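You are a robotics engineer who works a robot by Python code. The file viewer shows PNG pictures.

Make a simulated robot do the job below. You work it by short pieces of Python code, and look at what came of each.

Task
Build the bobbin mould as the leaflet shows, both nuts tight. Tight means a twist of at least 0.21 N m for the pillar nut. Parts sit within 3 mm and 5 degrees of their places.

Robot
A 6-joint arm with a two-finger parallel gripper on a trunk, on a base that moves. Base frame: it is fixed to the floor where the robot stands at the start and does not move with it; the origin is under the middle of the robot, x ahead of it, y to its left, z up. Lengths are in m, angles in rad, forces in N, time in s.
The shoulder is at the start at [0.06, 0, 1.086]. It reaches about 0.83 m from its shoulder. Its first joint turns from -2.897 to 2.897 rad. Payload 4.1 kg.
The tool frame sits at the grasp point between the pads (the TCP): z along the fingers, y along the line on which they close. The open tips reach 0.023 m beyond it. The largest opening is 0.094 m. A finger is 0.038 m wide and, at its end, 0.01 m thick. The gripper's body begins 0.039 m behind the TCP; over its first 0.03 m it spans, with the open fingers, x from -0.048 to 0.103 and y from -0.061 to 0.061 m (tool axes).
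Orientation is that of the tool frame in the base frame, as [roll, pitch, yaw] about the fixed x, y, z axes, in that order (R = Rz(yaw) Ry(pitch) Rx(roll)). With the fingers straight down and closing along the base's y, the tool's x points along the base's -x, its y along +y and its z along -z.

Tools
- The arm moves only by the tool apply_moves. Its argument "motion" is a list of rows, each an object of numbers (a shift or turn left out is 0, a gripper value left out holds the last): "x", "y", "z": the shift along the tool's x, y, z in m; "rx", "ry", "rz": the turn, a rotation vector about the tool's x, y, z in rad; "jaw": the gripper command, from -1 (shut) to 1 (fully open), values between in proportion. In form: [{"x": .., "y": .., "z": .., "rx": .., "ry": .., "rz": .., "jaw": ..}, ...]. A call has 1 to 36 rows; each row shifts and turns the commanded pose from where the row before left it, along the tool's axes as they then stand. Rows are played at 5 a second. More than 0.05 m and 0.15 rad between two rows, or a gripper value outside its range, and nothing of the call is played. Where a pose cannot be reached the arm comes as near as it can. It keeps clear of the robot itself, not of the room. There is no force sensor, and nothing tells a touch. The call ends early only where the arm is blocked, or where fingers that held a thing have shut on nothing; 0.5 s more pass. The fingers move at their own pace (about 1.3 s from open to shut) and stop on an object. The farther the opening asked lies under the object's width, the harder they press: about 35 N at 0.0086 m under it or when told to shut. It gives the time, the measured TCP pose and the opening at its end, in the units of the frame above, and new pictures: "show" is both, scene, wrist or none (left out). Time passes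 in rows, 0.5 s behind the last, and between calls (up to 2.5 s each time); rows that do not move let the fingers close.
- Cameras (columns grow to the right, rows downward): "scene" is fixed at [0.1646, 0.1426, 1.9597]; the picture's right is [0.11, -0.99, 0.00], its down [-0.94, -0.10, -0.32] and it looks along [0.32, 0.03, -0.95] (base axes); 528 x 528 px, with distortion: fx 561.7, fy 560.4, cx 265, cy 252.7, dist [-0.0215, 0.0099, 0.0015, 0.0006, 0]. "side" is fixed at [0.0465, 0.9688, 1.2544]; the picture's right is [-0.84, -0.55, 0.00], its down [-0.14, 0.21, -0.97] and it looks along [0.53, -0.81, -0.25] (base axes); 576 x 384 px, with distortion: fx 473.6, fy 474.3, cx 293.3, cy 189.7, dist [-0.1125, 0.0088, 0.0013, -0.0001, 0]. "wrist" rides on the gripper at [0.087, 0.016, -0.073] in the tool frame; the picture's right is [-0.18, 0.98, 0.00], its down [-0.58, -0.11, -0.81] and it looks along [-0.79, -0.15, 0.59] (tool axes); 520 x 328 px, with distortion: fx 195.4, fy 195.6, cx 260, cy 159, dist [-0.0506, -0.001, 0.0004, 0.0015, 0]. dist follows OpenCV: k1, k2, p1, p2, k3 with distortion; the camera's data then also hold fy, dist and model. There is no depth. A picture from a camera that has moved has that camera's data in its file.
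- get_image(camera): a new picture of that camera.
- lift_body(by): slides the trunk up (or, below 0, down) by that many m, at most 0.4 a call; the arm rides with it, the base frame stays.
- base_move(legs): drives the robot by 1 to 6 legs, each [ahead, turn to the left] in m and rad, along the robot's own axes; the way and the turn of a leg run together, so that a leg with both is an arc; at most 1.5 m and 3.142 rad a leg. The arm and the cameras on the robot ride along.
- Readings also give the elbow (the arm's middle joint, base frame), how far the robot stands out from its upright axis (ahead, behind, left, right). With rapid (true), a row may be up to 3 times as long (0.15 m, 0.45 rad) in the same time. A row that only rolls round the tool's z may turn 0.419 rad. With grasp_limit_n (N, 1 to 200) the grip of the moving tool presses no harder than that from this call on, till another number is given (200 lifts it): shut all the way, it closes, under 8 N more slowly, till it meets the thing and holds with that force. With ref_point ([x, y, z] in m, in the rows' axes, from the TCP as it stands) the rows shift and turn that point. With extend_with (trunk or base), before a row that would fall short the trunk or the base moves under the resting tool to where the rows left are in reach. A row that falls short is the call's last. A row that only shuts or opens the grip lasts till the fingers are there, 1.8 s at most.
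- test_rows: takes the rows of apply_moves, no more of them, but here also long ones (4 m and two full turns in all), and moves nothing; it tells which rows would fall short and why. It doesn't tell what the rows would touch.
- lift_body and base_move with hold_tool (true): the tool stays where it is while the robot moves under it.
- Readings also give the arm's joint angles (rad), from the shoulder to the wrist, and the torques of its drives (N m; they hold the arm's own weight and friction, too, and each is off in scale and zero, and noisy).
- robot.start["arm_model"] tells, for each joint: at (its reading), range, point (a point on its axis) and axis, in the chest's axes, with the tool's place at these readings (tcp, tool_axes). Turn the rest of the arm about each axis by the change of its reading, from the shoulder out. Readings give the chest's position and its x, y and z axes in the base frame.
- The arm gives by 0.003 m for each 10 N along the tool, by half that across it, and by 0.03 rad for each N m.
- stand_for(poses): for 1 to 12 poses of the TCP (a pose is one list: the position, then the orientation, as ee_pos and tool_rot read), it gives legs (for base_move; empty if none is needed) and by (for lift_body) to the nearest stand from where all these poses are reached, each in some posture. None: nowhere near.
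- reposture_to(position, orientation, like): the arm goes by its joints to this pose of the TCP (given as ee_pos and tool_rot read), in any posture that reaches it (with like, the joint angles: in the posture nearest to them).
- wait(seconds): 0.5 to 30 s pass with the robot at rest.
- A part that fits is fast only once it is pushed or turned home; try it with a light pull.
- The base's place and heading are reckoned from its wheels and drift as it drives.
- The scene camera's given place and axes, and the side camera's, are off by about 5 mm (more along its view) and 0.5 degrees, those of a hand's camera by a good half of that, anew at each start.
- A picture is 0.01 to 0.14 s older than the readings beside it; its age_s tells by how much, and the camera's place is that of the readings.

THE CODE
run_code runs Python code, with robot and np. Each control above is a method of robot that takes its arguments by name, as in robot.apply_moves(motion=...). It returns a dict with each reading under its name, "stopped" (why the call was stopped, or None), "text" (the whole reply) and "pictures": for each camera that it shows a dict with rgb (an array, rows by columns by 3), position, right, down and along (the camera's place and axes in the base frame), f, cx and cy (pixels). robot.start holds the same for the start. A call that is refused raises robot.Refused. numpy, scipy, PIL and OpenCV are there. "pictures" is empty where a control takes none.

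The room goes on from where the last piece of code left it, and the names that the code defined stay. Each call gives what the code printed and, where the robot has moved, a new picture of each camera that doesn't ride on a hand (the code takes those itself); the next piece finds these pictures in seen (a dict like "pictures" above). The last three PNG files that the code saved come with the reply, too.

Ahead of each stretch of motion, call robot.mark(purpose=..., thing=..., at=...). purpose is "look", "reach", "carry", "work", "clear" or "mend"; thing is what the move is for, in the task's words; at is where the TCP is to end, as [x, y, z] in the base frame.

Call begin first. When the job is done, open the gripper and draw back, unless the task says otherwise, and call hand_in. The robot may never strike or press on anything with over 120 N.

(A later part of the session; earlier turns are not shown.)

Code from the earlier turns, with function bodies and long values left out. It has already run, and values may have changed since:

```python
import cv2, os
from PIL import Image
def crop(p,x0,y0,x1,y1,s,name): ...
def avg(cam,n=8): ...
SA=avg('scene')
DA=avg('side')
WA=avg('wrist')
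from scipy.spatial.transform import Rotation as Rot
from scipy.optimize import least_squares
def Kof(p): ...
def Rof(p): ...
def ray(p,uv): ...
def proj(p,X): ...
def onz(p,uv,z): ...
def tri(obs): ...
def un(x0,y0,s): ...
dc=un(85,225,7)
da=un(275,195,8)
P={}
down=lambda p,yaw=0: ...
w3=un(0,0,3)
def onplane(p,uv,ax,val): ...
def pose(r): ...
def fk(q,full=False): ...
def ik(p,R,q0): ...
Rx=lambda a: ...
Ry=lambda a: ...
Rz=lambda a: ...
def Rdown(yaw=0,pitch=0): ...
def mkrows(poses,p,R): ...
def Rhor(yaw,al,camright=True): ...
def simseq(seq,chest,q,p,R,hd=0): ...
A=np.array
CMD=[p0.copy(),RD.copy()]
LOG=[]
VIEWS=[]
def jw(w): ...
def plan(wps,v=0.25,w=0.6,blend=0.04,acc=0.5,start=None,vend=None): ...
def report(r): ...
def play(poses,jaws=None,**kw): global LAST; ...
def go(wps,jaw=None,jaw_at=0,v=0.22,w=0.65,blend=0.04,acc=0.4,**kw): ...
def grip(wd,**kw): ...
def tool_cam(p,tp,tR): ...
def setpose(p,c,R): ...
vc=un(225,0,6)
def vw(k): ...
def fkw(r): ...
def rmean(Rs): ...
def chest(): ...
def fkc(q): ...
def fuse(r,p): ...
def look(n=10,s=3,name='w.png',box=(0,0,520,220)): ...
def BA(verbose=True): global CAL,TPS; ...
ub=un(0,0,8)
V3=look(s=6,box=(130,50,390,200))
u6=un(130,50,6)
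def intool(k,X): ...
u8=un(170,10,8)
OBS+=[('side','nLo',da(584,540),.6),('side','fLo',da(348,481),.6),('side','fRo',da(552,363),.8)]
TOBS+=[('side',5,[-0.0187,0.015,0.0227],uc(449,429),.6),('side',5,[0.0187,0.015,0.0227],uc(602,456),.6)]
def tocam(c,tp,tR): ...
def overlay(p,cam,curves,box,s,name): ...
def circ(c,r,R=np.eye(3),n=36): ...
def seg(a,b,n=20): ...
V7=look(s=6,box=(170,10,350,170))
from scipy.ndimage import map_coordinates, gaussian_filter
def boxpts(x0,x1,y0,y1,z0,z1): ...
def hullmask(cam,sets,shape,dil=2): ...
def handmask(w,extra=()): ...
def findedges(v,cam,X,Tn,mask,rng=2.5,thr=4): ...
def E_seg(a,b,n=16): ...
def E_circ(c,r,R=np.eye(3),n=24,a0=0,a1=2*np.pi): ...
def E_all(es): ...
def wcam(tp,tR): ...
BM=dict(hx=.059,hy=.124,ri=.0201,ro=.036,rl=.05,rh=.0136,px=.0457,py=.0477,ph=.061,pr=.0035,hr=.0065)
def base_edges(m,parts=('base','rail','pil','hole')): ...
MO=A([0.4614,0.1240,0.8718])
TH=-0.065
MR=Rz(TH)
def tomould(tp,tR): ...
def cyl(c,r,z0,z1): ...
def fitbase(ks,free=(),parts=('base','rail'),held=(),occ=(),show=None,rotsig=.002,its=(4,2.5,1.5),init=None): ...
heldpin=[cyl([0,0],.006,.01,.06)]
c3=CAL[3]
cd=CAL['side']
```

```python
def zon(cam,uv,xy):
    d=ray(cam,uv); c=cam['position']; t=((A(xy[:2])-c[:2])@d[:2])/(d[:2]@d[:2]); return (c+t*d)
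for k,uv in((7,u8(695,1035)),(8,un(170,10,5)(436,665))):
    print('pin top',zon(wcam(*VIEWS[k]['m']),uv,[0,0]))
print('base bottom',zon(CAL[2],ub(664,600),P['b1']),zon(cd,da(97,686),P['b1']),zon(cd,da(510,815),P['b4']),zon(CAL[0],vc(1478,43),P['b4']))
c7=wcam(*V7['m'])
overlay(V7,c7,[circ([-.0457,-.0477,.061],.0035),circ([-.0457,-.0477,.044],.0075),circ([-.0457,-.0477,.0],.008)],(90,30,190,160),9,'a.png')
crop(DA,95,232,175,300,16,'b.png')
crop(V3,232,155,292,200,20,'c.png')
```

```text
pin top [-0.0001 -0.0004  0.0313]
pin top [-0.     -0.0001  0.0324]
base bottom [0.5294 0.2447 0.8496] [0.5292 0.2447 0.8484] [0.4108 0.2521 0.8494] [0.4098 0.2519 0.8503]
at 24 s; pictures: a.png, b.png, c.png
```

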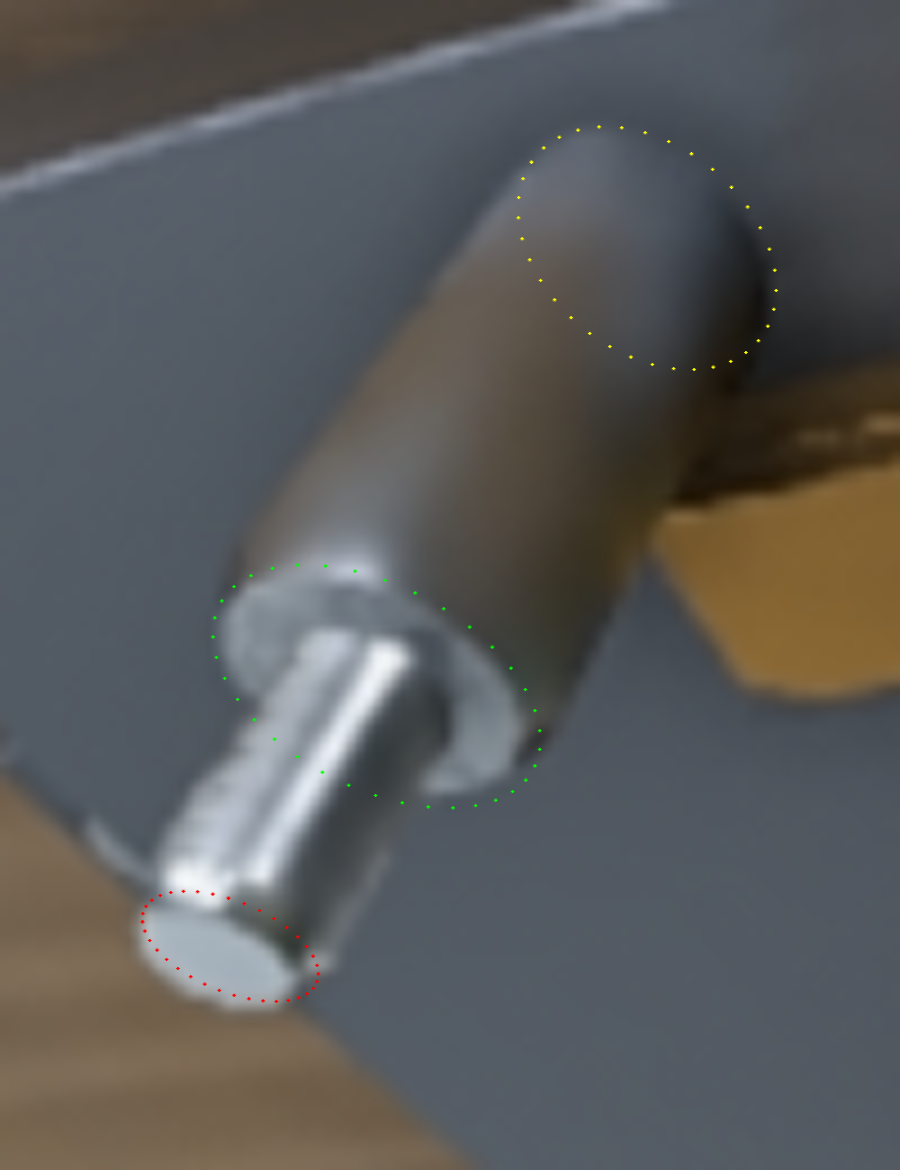

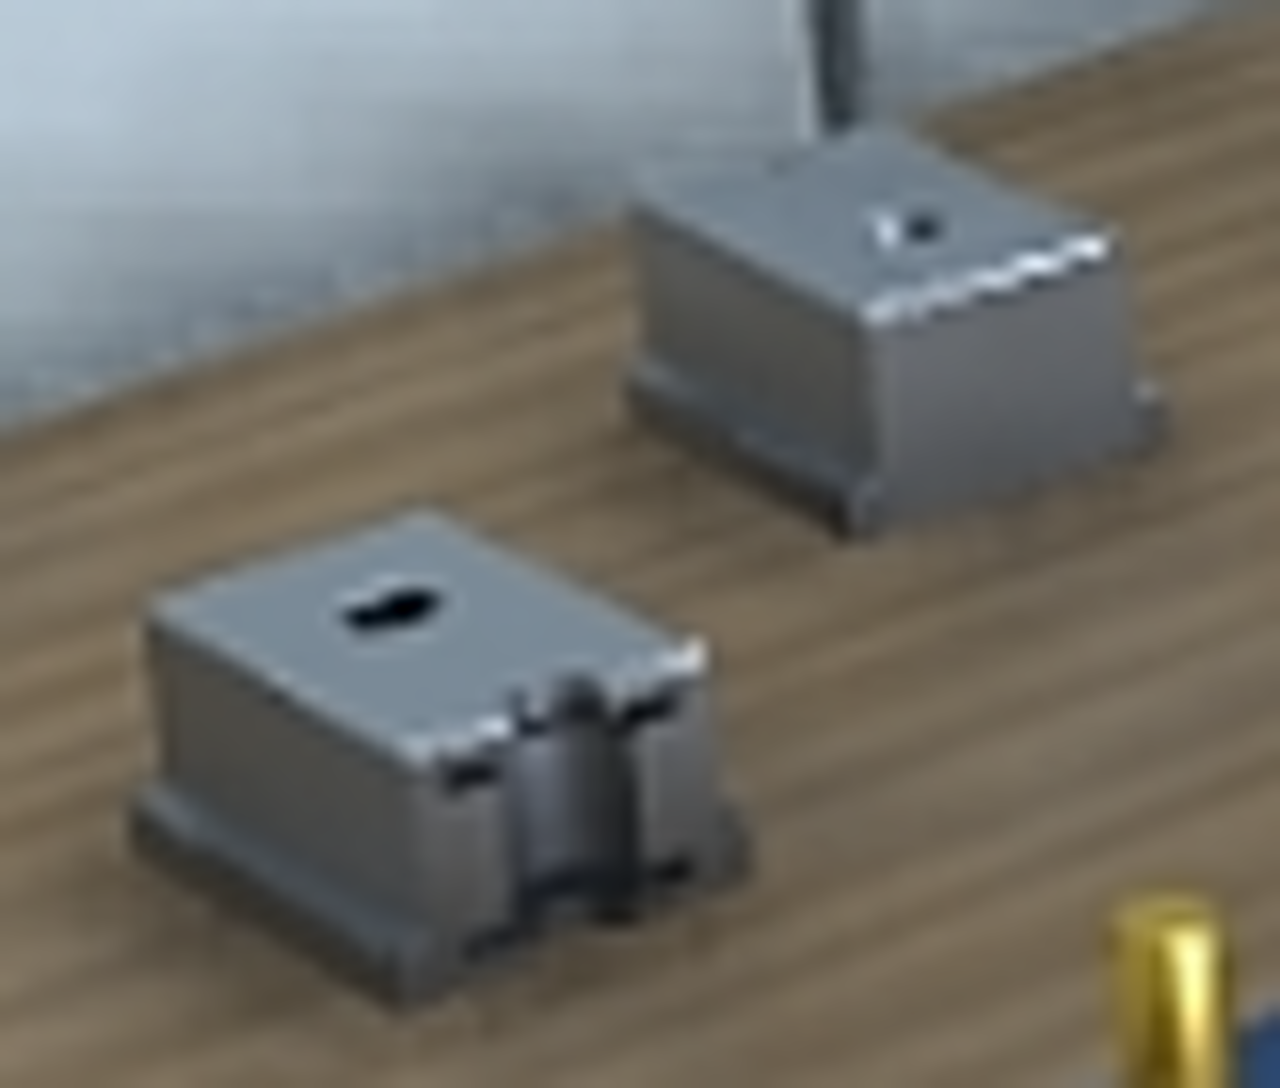

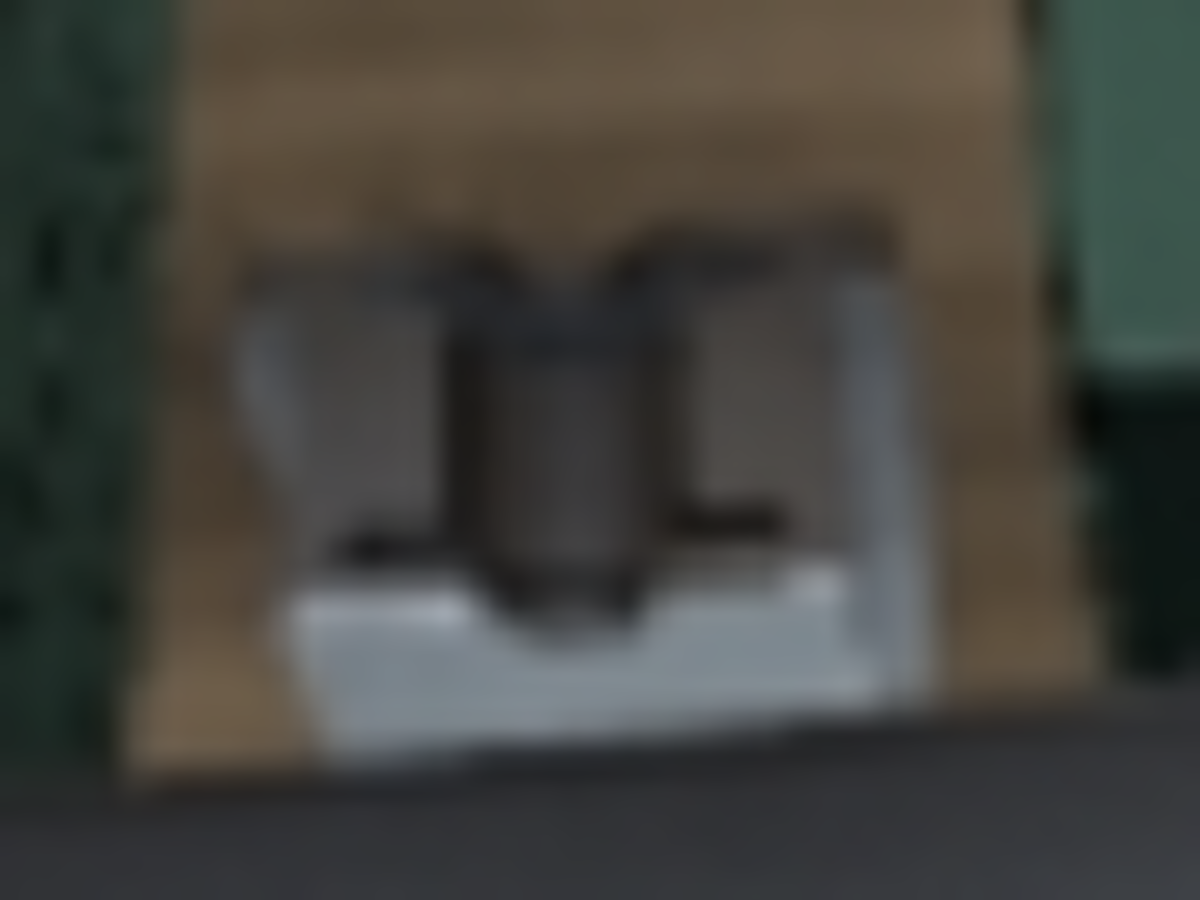

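```python
robot.mark(purpose='work',thing='core pin',at=[0.4613,0.1238,0.913])
r=go([(CMD[0]+[0,0,0.0105],CMD[1],0.03)])
V9=look(s=5,box=(170,10,350,170))
m=fitbase([9],held=heldpin)
```

```text
t 25.1 pos [0.4619 0.1239 0.913 ] meas-cmd mm [ 0.1 -0.8 -1.5] rot mrad [ 1.3 -5.1  2.4] open 0.0106 stopped None
  q [0.909, 0.503, 0.0, 2.016, 0.009, 0.62, -0.696] tq [1.08, -13.2, 0.02, -4.15, -0.1, 0.24, 0.01] chest [0.1021, 0.3925, 1.0862]
view 9 fused-cmd [-0.4 -0.9 -1.5] [ 1.4 -5.2  3.6] src [[0.1, -0.8, -1.5], [-0.1, -1.0, -1.6], [-1.1, -0.8, -1.4]]
n 172 med res px 0.10382048268718247 {}
9 tool in mould mm [-0.11  0.18 40.32] corr [-0.2  0.3 -0.9  0.7  0.6  1. ]
at 25 s; pictures: scene, side, w.png
```

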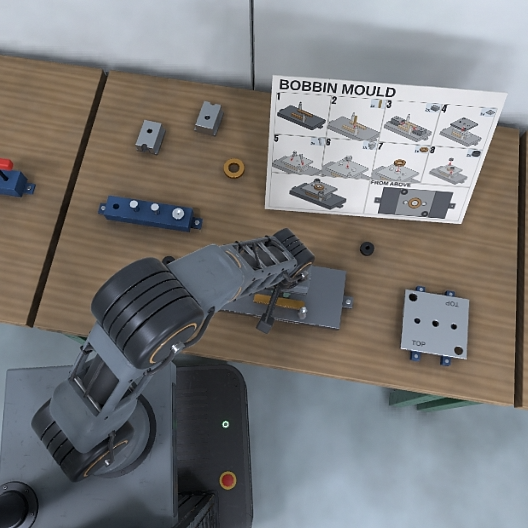

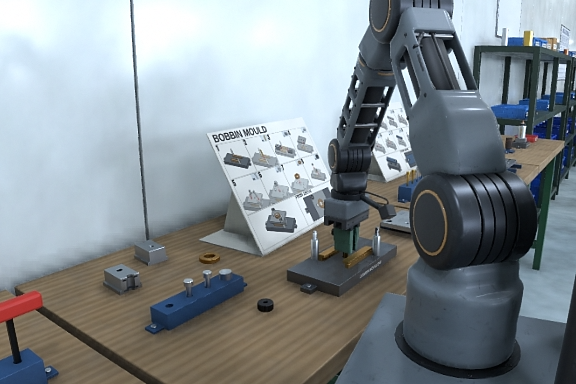

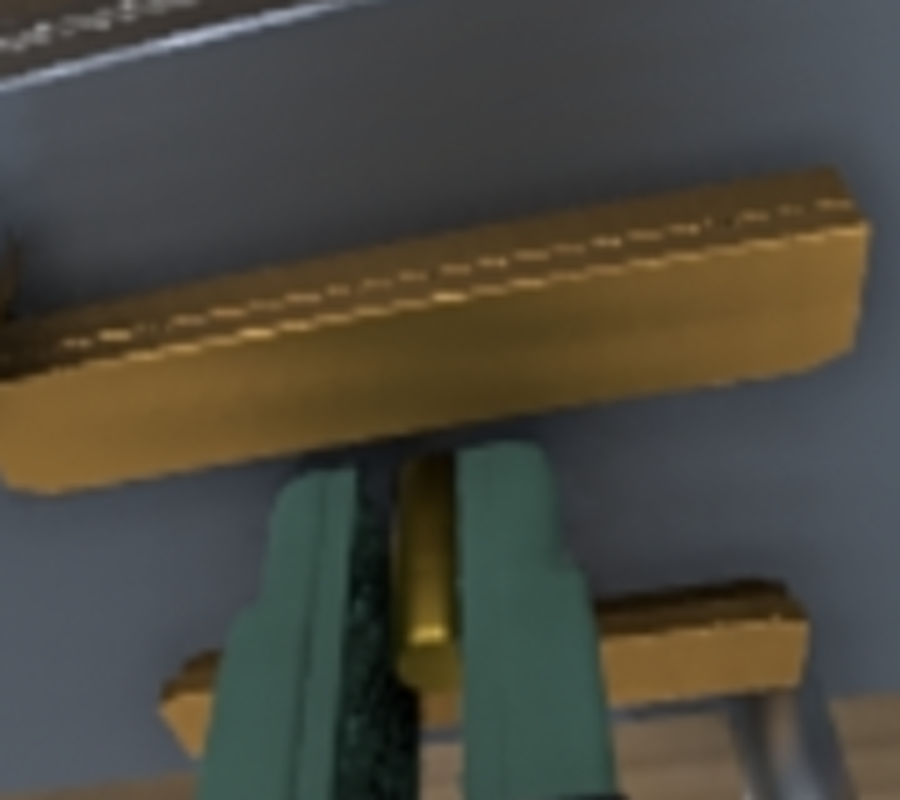

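```python
r=go([(CMD[0]+[0,0,0.002],CMD[1],0.02)])
V10=look(s=3,box=(170,10,350,170))
m=fitbase([10],held=heldpin)
```

```text
t 25.7 pos [0.461  0.1236 0.916 ] meas-cmd mm [-0.8 -1.1 -0.5] rot mrad [ 2.1 -7.2  3.4] open 0.0106 stopped None
  q [0.911, 0.496, 0.0, 2.018, 0.012, 0.625, -0.698] tq [1.56, -13.41, 0.22, -4.14, -0.15, 0.34, -0.05] chest [0.1022, 0.3924, 1.0864]
view 10 fused-cmd [-1.3 -0.9 -0.9] [ 2.6 -6.4  2.9] src [[-0.8, -1.1, -0.5], [-1.1, -0.8, -1.3], [-1.8, -0.8, -1.1]]
n 176 med res px 0.11171097241941193 {}
10 tool in mould mm [-0.15  0.08 43.54] corr [ 0.7  0.3 -0.2 -0.   0.8  1.4]
at 26 s; pictures: scene, side, w.png
```

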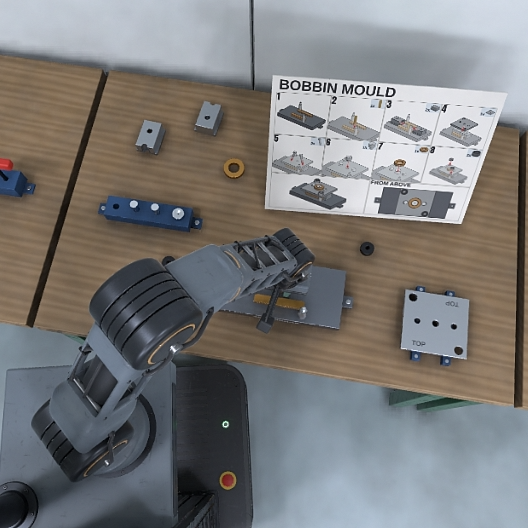

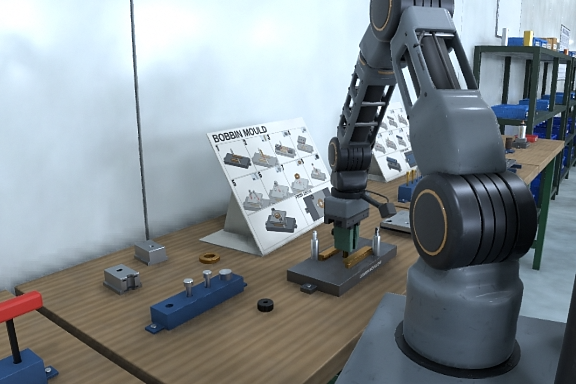

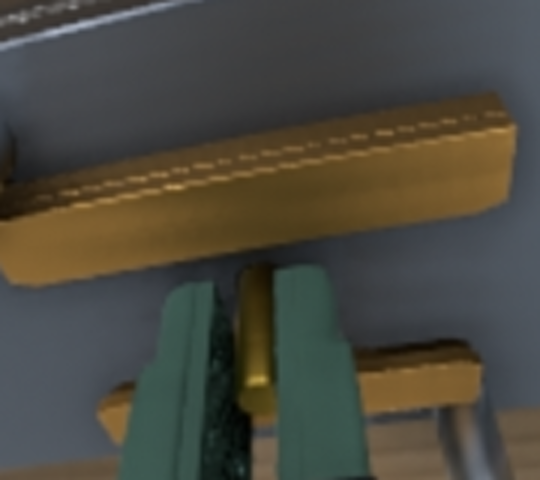

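```python
robot.mark(purpose='work',thing='core pin',at=[0.4613,0.1238,0.936])
r=go([(CMD[0]+[0,0,0.02],CMD[1],0.04)])
V11=look(s=3,box=(170,10,350,170))
m=fitbase([11],held=heldpin)
D11=avg('side',3); crop(D11,325,215,370,270,20,'c.png')
overlay(V11,CAL['T'],[circ([0,0,0.0077],0.005),circ([0,0,0.0555],0.006)],(235,60,280,150),14,'a.png')
```

```text
t 26.9 pos [0.4592 0.1239 0.9355] meas-cmd mm [-2.6 -0.8 -1. ] rot mrad [ 1.3 -4.1  3.4] open 0.0106 stopped None
  q [0.908, 0.447, 0.0, 2.014, 0.005, 0.681, -0.691] tq [0.12, -12.26, 0.12, -5.27, 0.11, 0.12, 0.03] chest [0.1019, 0.3925, 1.0865]
view 11 fused-cmd [-1.9 -0.2 -0.7] [ 1.4 -2.8  3.3] src [[-2.6, -0.8, -1.0], [-1.5, 0.5, -1.1], [-1.8, -0.2, -0.1]]
n 182 med res px 0.1036747539669555 {}
11 tool in mould mm [-0.97  0.53 64.3 ] corr [0.6 0.1 0.3 0.1 0.  1.4]
at 27 s; pictures: scene, side, w.png, c.png, a.png
```

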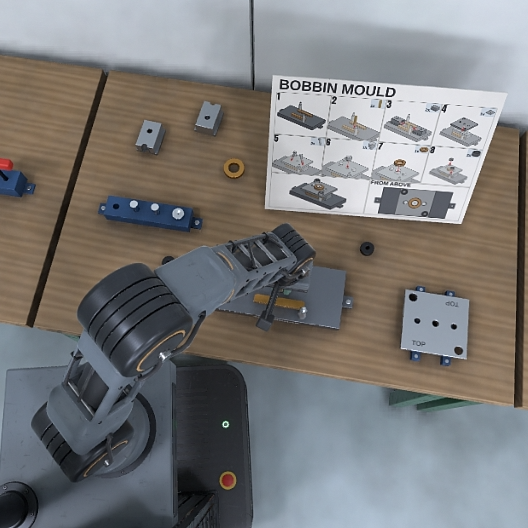

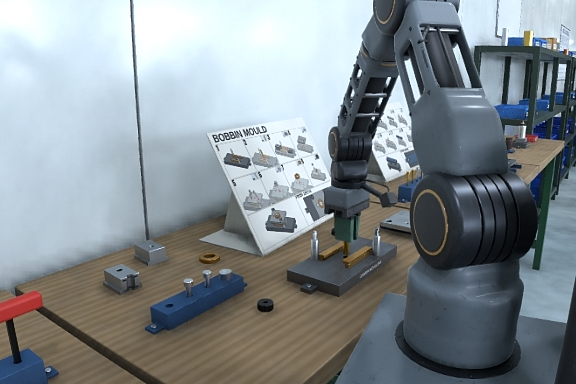

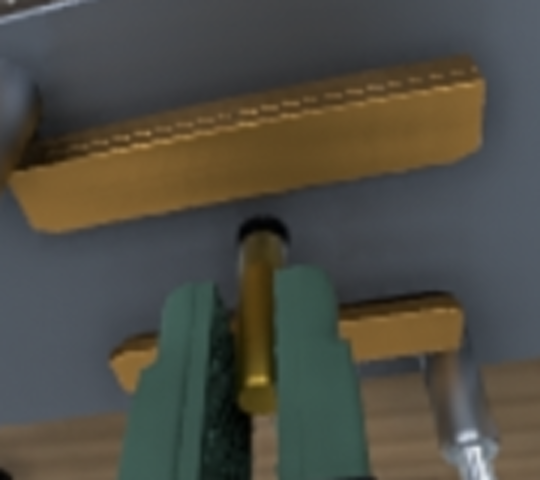

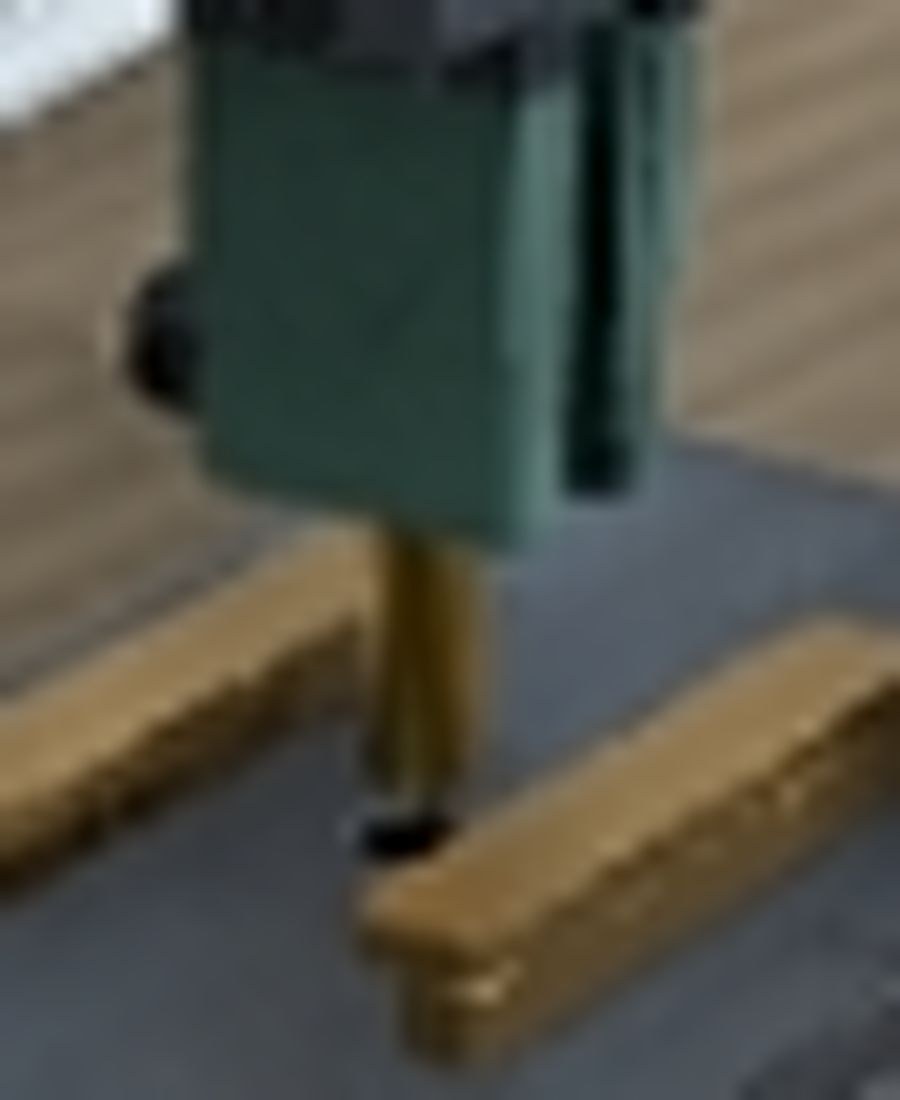

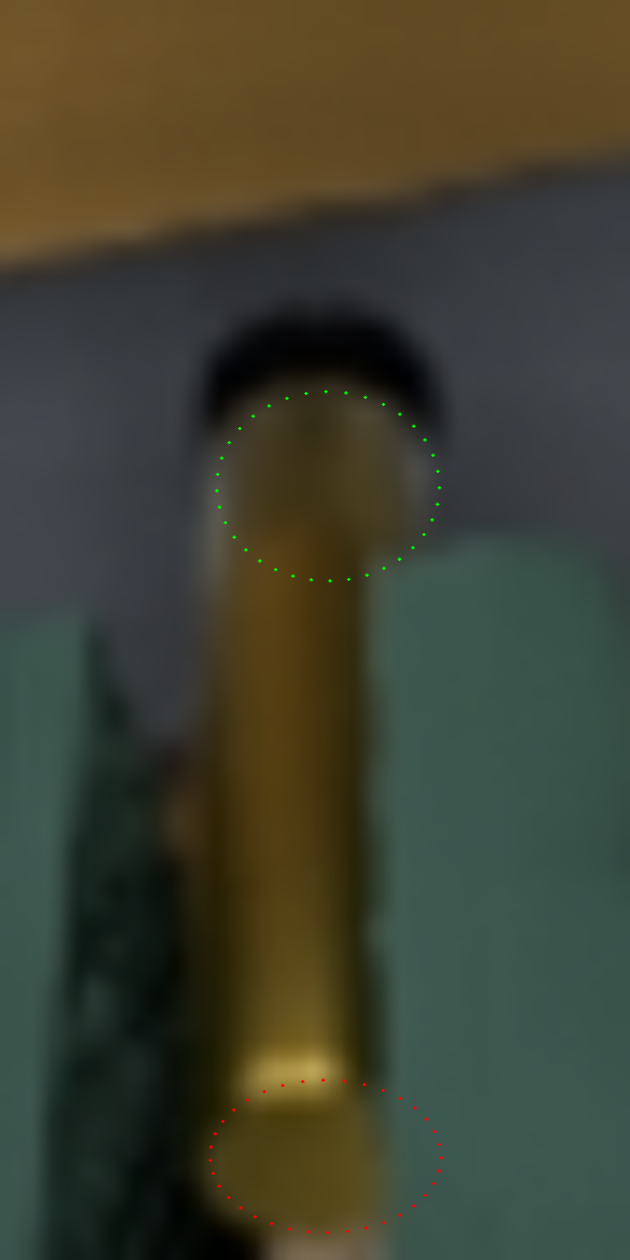

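```python
robot.mark(purpose='work',thing='core pin',at=[0.462,0.1238,0.911])
c=CMD[0]+MR@A([0.0017,-0.0002,0]); R=CMD[1].copy()
r=go([(c-[0,0,0.004],R,0.03),(c-[0,0,0.029],R,0.025)])
V12=look(s=3,box=(170,10,350,170))
m=fitbase([12],held=heldpin)
```

```text
t 28.6 pos [0.4615 0.1239 0.9121] meas-cmd mm [-2.  -0.5  4.6] rot mrad [-1.7 -0.9  3.4] open 0.0106 stopped None
  q [0.904, 0.511, 0.0, 2.009, 0.002, 0.623, -0.684] tq [-0.14, -8.67, 0.15, -3.39, 0.4, -0.65, -0.05] chest [0.102, 0.3934, 1.0865]
view 12 fused-cmd [-1.6 -0.2  4.1] [ 0.6 -0.2  3.3] src [[-2.0, -0.5, 4.6], [-1.6, 0.2, 3.8], [-1.1, -0.3, 3.9]]
n 176 med res px 0.1115781296204545 {}
12 tool in mould mm [ 0.49  0.42 39.83] corr [-0.   0.2  0.   0.3  1.2  0.7]
at 29 s; pictures: scene, side, w.png
```

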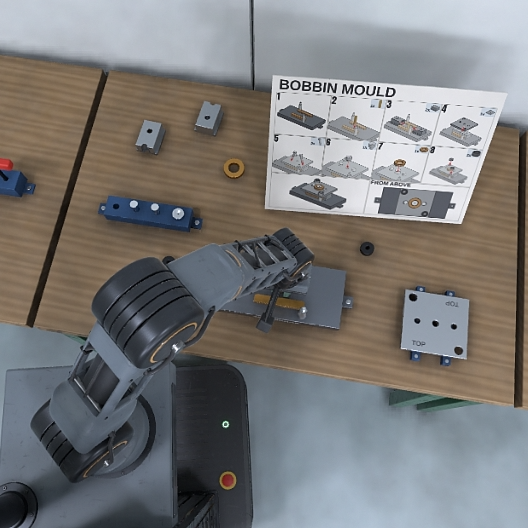

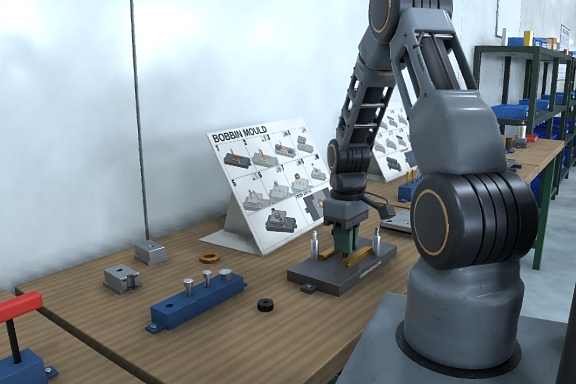

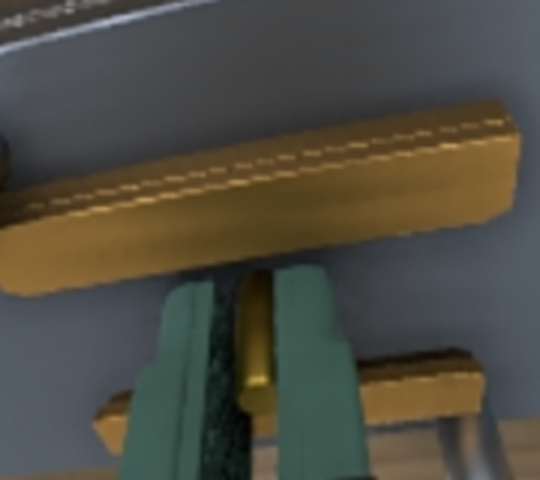

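```python
robot.mark(purpose='clear',thing='core pin',at=[0.462,0.124,0.912])
c=CMD[0]+[-0.0005,0,0.004]; R=CMD[1].copy()
r=play([(c,R),(c,R)],[None,jw(0.03)])
BIAS=A([-0.0008,-0.001,-0.001]); RB=Rot.from_rotvec([0.0015,-0.003,0.0035]).as_matrix()
def slide_pose(n):
    c=[P['sl%s_c%d'%(n,i)] for i in(1,2,3,4)]; d=(c[0]+c[1]-c[2]-c[3]); return np.mean(c,0),np.arctan2(d[1],d[0]),np.linalg.norm(d)/2
cA,yA,lA=slide_pose('A'); cB,yB,lB=slide_pose('B'); print(cA,yA,lA,cB,yB,lB)
robot.mark(purpose='reach',thing='first slide',at=[cA[0],cA[1],0.889])
RA=RB.T@Rdown(yA)
r=go([([0.463,0.1244,0.99],R,0.15),([cA[0]-0.012,cA[1]-0.01,0.97],RA),(A([cA[0],cA[1],0.913])-BIAS,RA,0.12)],jaw=0.06,jaw_at=0.3,blend=0.035)
V13=look(s=6,box=(130,20,390,200))
```

```text
t 29.4 pos [0.4625 0.1233 0.9102] meas-cmd mm [-0.5 -1.1 -1.3] rot mrad [-1.6  0.1  3.4] open 0.0297 stopped None
  q [0.902, 0.511, 0.0, 2.009, 0.002, 0.621, -0.684] tq [0.85, -12.73, 0.18, -4.4, 0.13, -0.09, -0.06] chest [0.1022, 0.3925, 1.087]
[0.78   0.4428 0.8796] -0.12941224272183224 0.06453659085183962 [0.8416 0.3192 0.8796] -0.1919370749591435 0.06281081248922778
t 33.0 pos [0.7775 0.4422 0.9148] meas-cmd mm [-3.3 -1.6  0.8] rot mrad [-1.3  3.4  3.3] open 0.0592 stopped None
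  q [0.093, 1.108, 0.0, 0.874, -0.003, 1.166, 0.195] tq [0.49, -21.1, 0.03, -6.48, 0.11, -0.02, -0.02] chest [0.1023, 0.3926, 1.0871]
view 13 fused-cmd [-2.8 -1.8  1.2] [-1.6  2.5  3.4] src [[-3.3, -1.6, 0.8], [-2.2, -1.6, 1.8], [-2.9, -2.3, 1.2]]
at 33 s; pictures: scene, side, w.png
```

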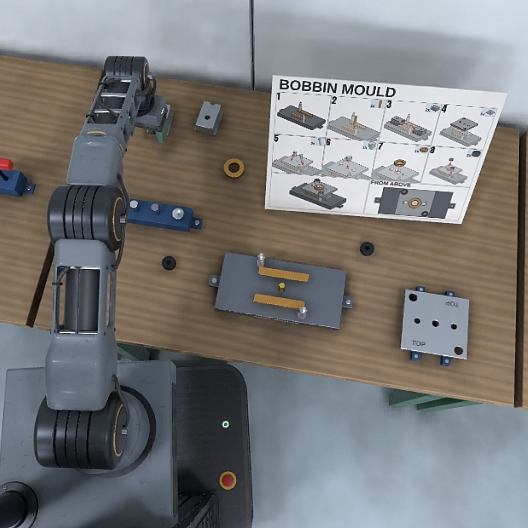

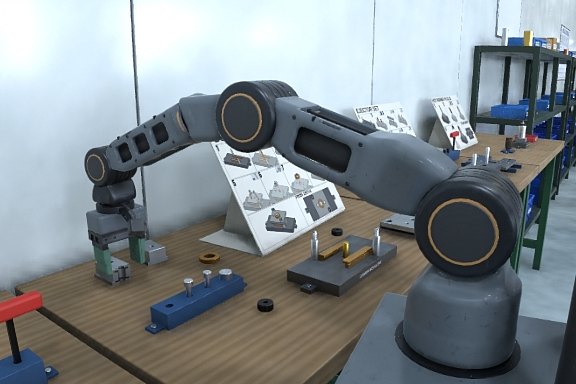

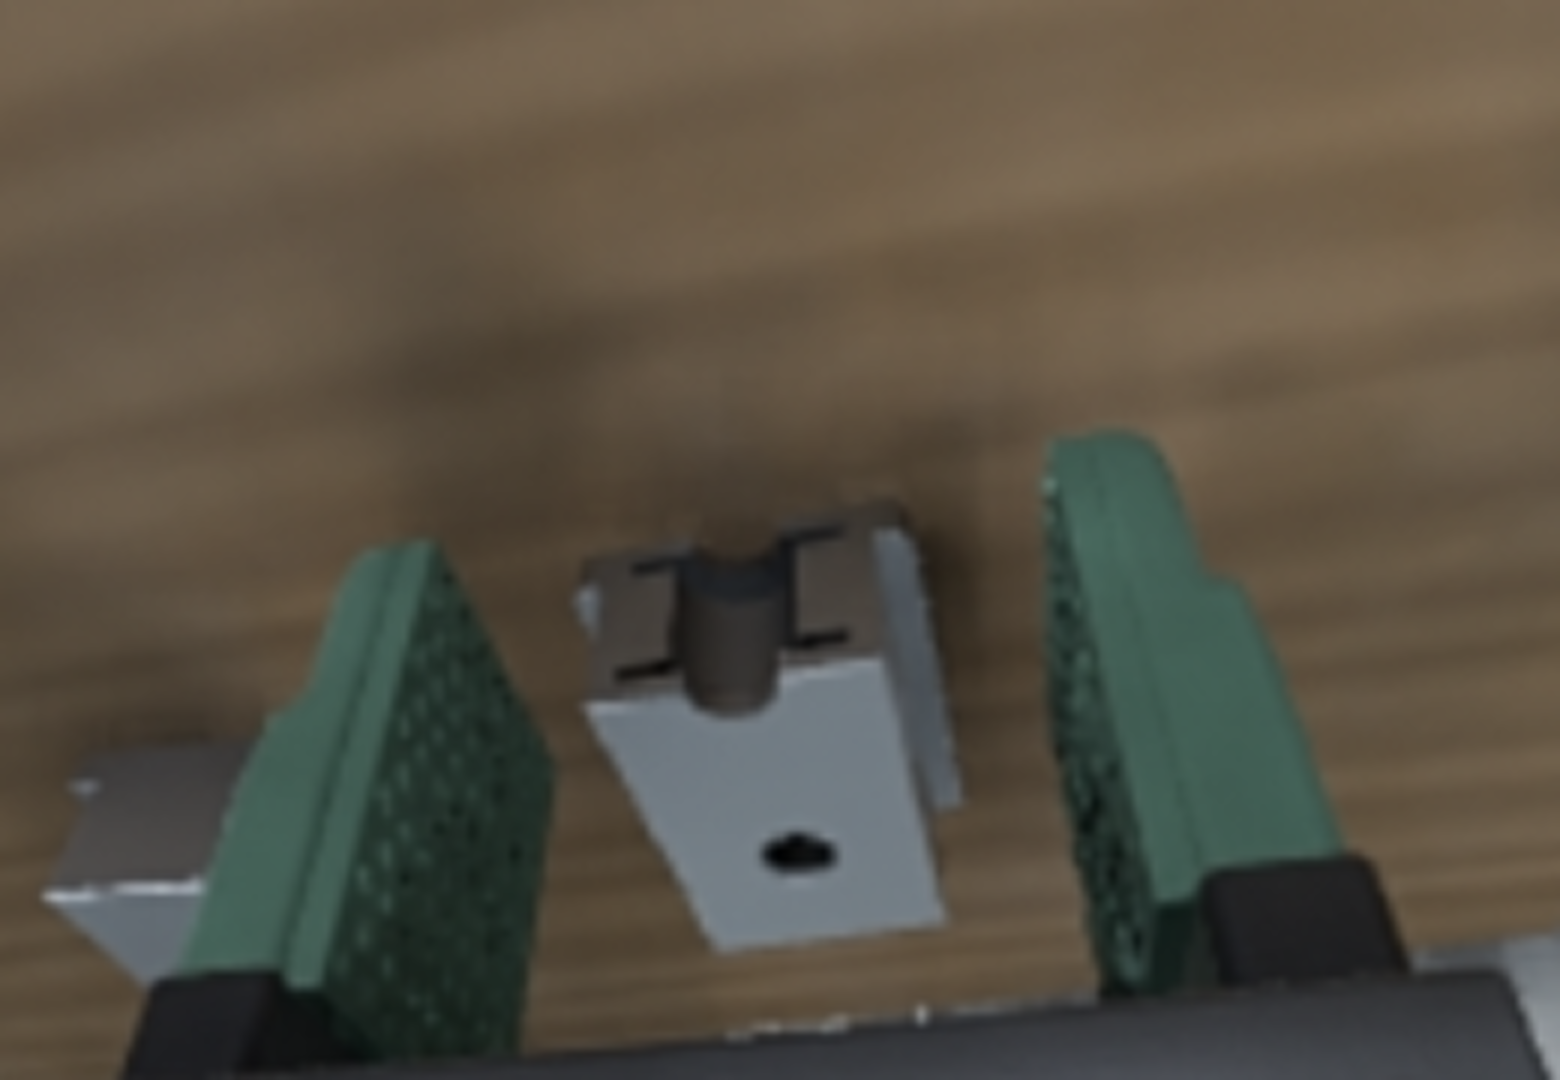

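```python
u6=un(130,20,6)
for k,uv in dict(slA_c3=u6(583,707),slA_c4=u6(882,657),slA_c1=u6(946,920),slA_c2=u6(716,952),slA=u6(799,852),slB_c3=u6(41,895)).items(): OBS.append((13,k,uv,.25))
TOBS+=[('T',None,[0.0187,-0.0298,0.0227],u6(430,537),.7),('T',None,[0.0187,0.0298,0.0227],u6(1052,439),.7)]
BA(verbose=['slA','slB','hole'])
cA,yA,lA=slide_pose('A'); print(cA,yA,lA,np.linalg.norm(P['slA_c3']-P['slA_c4']))
print('in tool',intool(13,cA),[intool(13,P['slA_c%d'%i]) for i in(1,2,3,4)],intool(13,P['slA']))
c13=CAL[13]
Rs=Rz(yA); cs_=tocam(c13,cA,Rs)
for n,uv in dict(botL=u6(583,560),botR=u6(903,497),flR=u6(912,530),flL=u6(574,592)).items(): print(n,onplane(cs_,uv,0,-lA/2))
```

```text
cost 566.6950027119226 304
scene [ 0.0058 -0.0021  0.0022 -0.0075  0.0022 -0.0089] 
side [ 0.0001 -0.0051  0.0037  0.0016  0.0007 -0.0026] 
wrist [ 0.0002  0.0017  0.0041 -0.0039 -0.005   0.0009] +- [0.0003 0.0002 0.0004 0.0014 0.0017 0.0015] 
stand [ 0.0027 -0.003  -0.0071]
hole [0.4615 0.1235 0.8718] [0.6 0.6 0.6]
slA [0.79   0.4412 0.8799] [0.9 0.6 0.8]
slB [0.8351 0.3199 0.8798] [1.1 0.9 0.8]
outlier scene slA_c4 [1.2129 0.1221]
outlier side slA_c4 [ 0.0494 -1.2321]
outlier scene slB_c3 [-0.8456 11.4281]
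outlier side slB_c3 [10.2924  2.3675]
outlier side pl4 [-0.0121 -1.0709]
outlier side bscrL [-1.0255 -0.3342]
outlier 0 ring [0.0633 1.0367]
outlier WA pl4 [1.6905 0.7826]
outlier 2 slA_c4 [-1.0621  0.3375]
outlier 3 slA_c3 [-0.1699  1.3419]
outlier 13 slB_c3 [ 0.0604 10.8767]
[0.7834 0.4414 0.8797] -0.09305628560291823 0.06305593954378713 0.039229479446451
in tool [-0.0484 -0.0073  0.0326] [array([-0.0786,  0.0137,  0.0323]), array([-0.0812, -0.026 ,  0.0325]), array([-0.0176, -0.028 ,  0.0329]), array([-0.0162,  0.0112,  0.0327])] [-0.055  -0.0065  0.0324]
botL [-0.0315 -0.0229 -0.0288]
botR [-0.0315  0.0236 -0.0297]
flR [-0.0315  0.0244 -0.0225]
flL [-0.0315 -0.0235 -0.0222]
at 33 s; pictures: none, as the robot has not moved
```

```python
D13=avg('side',3); S13=avg('scene',3)
Image.fromarray(np.vstack([cv2.resize(p['rgb'][225:335,80:290],None,fx=6,fy=6,interpolation=cv2.INTER_CUBIC) for p in(D11,D13)])).save('a.png')
Image.fromarray(np.hstack([cv2.resize(p['rgb'][90:240,90:255],None,fx=5,fy=5,interpolation=cv2.INTER_CUBIC) for p in(SA,S13)])).save('b.png')
print(TPS[13][0],V13['tp'])
w_=avg('wrist',4); crop(w_,0,0,520,220,3,'c.png')
ps=plan([([0.463,0.1244,0.99],R,0.15),([0.78-0.012,0.4428-0.01,0.97],RA),(A([0.78,0.4428,0.913])-BIAS,RA,0.12)],.22,.65,.035,.4,start=[LOG[-2][0],LOG[-2][1]])
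print(A([p[0] for p in ps]))
```

```text
[0.7366 0.4549 0.9125] [0.778  0.442  0.9152]
[[0.463  0.1244 0.9194]
 [0.463  0.1244 0.9432]
 [0.4656 0.127  0.9738]
 [0.4895 0.1512 0.9883]
 [0.5203 0.1824 0.9862]
 [0.5511 0.2135 0.9842]
 [0.5819 0.2446 0.9822]
 [0.6127 0.2758 0.9802]
 [0.6435 0.3069 0.9782]
 [0.6743 0.3381 0.9761]
 [0.7051 0.3692 0.9741]
 [0.7359 0.4004 0.9721]
 [0.7637 0.4282 0.9652]
 [0.7743 0.4382 0.9426]
 [0.7791 0.4423 0.9216]
 [0.7808 0.4438 0.914 ]]
at 33 s; pictures: a.png, b.png, c.png
```

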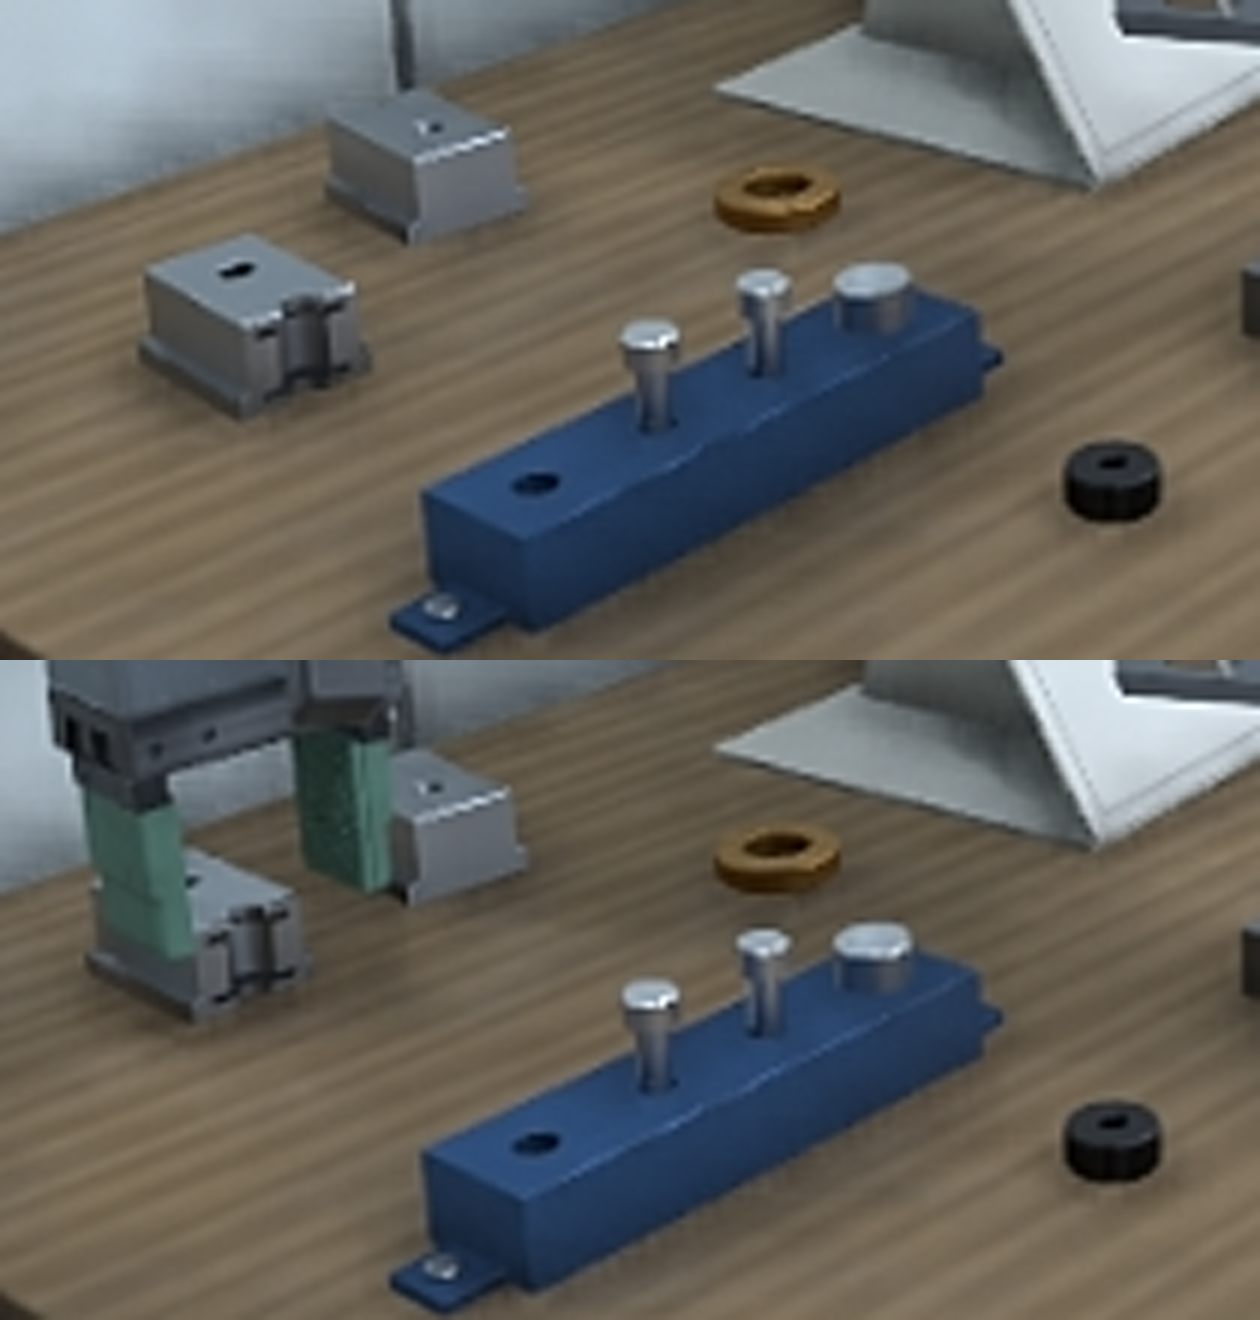

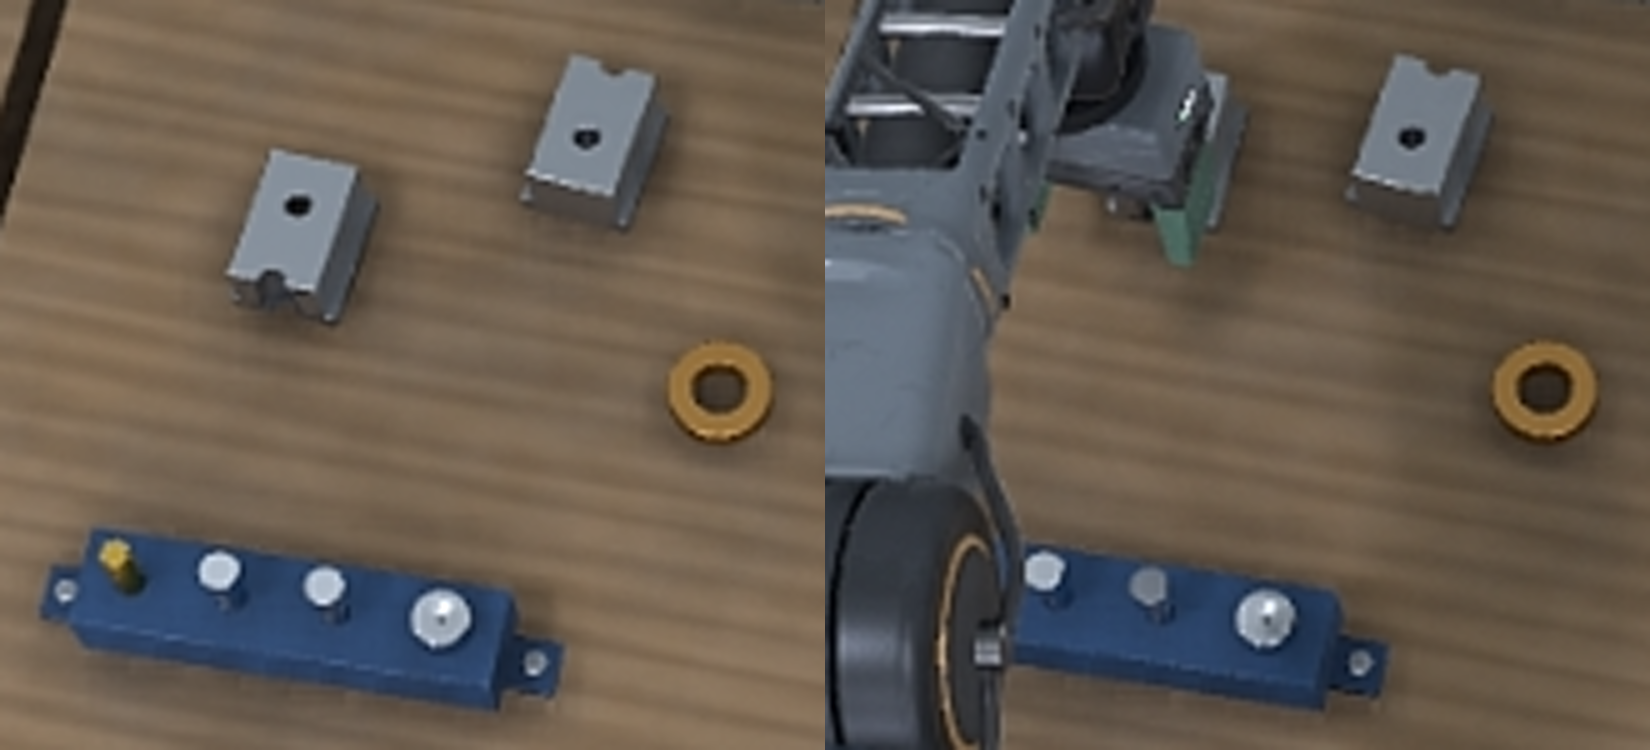

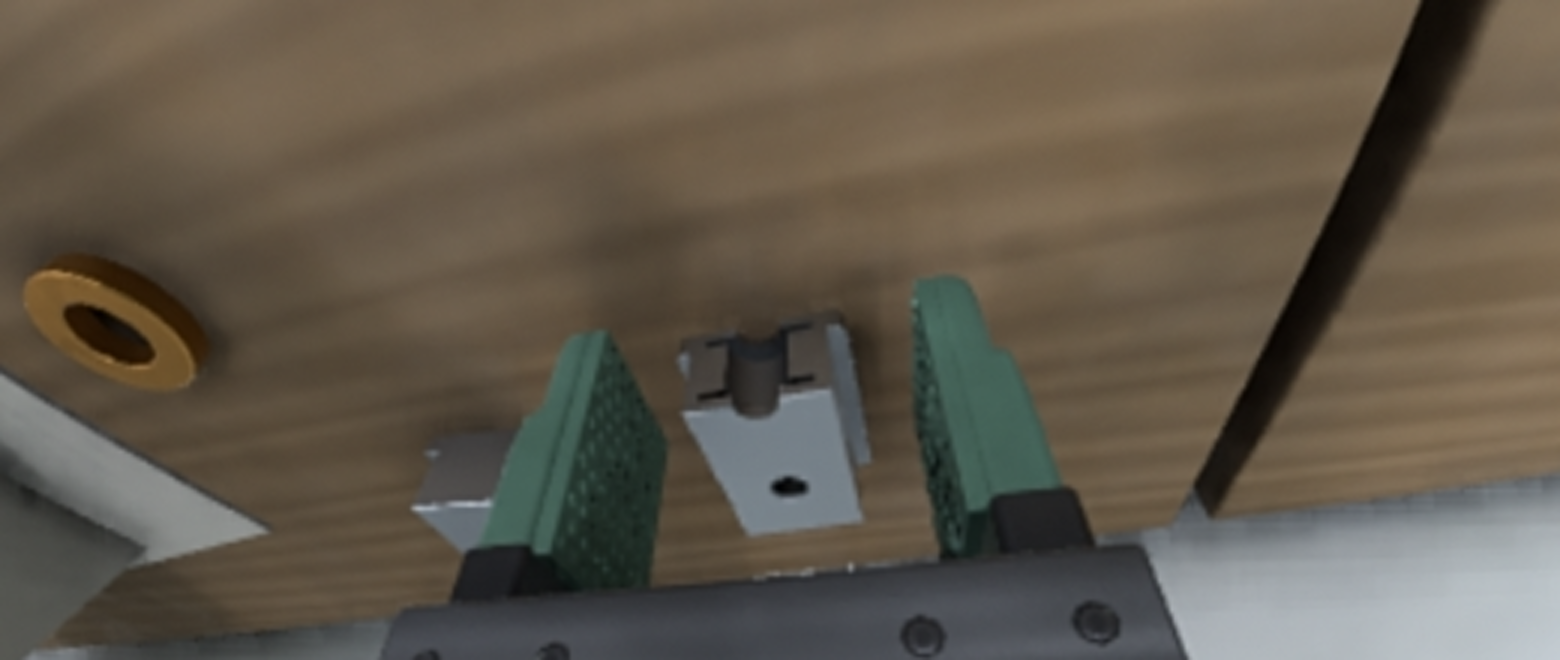

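```python
OBS[:]=[o for o in OBS if not(o[0]==13 and o[1].startswith('slA'))]
OBS.append((13,'ring',w3(108,334),.6))
BA(verbose=['slA','slB','hole','ring'])
print(TPS[13][0]-V13['tp'])
SM=dict(L=.062,w=.0195,H=.030,fw=.024,fh=.0075,hx=.039,hr=.0055)
def slide_edges(m,parts):
    # slide frame: origin at bottom centre of the cavity face, +x toward the back
    L,w,H=m['L'],m['w'],m['H']; es=[]
    if 'top' in parts: es+=[E_seg([0,g*w,H],[L,g*w,H],20) for g in(1,-1)]+[E_seg([L,-w,H],[L,w,H],14)]+[E_seg([0,g*.008,H],[0,g*w,H],6) for g in(1,-1)]
    if 'fbot' in parts: es+=[E_seg([0,g*.008,0],[0,g*m['fw'],0],8) for g in(1,-1)]
    if 'bbot' in parts: es+=[E_seg([L,-m['fw'],0],[L,m['fw'],0],16)]
    if 'fl+' in parts: es+=[E_seg([0,m['fw'],m['fh']],[L,m['fw'],m['fh']],16)]
    if 'fl-' in parts: es+=[E_seg([0,-m['fw'],m['fh']],[L,-m['fw'],m['fh']],16)]
    if 'hole' in parts: es+=[E_circ([m['hx'],0,H],m['hr'],np.diag([1.05,1,1]),16)]
    return E_all(es)
def fitobj(v,cam,efun,m0,p,R,free=(),sig=(.005,.005,.001,.002,.002,.05),mask=None,its=(4,2.5,1.5),box=(130,20,390,200),s=6,name='fit.png',thr=4):
    nf=len(free); x=np.r_[[m0[f] for f in free],np.zeros(6)]
    if mask is None: mask=handmask(v['open'])
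    def unp(x):
        m=dict(m0); m.update(zip(free,x[:nf])); RR=Rot.from_rotvec(x[nf+3:]).as_matrix()@R; pp=p+x[nf:nf+3]; X,T=efun(m); return m,pp,RR,X@RR.T+pp,T@RR.T
    for rng in its:
        _,_,_,X,T=unp(x); ok,uv,n=findedges(v,cam,X,T,mask,rng,thr)
        o=least_squares(lambda x:np.r_[((proj(cam,unp(x)[3][ok])-uv[ok])*n[ok]).sum(1)/.4,x[nf:]/A(sig)],x,loss='cauchy',x_scale=1e-3); x=o.x
    m,pp,RR,X,_=unp(x); print('n',ok.sum(),'med',round(np.median(np.abs(o.fun))*.4,3),{f:round(float(m[f])*1e3,2) for f in free},'p',pp,'rot',Rot.from_matrix(RR).as_euler('xyz'))
    if name: overlay(v,cam,[X[ok]],box,s,name)
    return pp,RR,m
ZT=0.8497
c13=CAL[13]; f=onz(c13,(u6(583,707)+u6(882,657))/2,ZT+.03)-[0,0,.03]
pA,RA_,m=fitobj(V13,c13,lambda m:slide_edges(m,('top','fbot','fl+','hole')),SM,f,Rz(-0.09),free=('L','w','H','hx','hr'),sig=(.005,.005,.0002,.002,.002,.05))
```

```text
cost 119.05244446198532 296
scene [ 0.01   -0.0021  0.0033 -0.0075  0.0069 -0.0062] 
side [ 0.0001 -0.0063  0.0034  0.0015  0.002  -0.002 ] 
wrist [ 0.      0.0013  0.0037 -0.006  -0.0017 -0.0017] +- [0.0003 0.0002 0.0004 0.0014 0.0016 0.0014] 
stand [ 0.0034 -0.0032 -0.0075]
hole [0.4614 0.1239 0.8718] [0.6 0.6 0.6]
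ring [0.7283 0.25   0.8576] [0.6 0.7 0.7]
slA [0.7881 0.4416 0.8801] [0.9 0.7 0.7]
slB [0.8332 0.3208 0.88  ] [1.  0.9 0.7]
outlier side pl4 [-0.0197 -1.0118]
[ 0.0001  0.0003 -0.0003]
n 107 med 0.166 {'L': 57.92, 'w': 19.24, 'H': 32.64, 'hx': 35.63, 'hr': 4.6} p [0.7953 0.4317 0.8497] rot [ 0.0051 -0.0563 -0.0698]
at 33 s; pictures: fit.png
```

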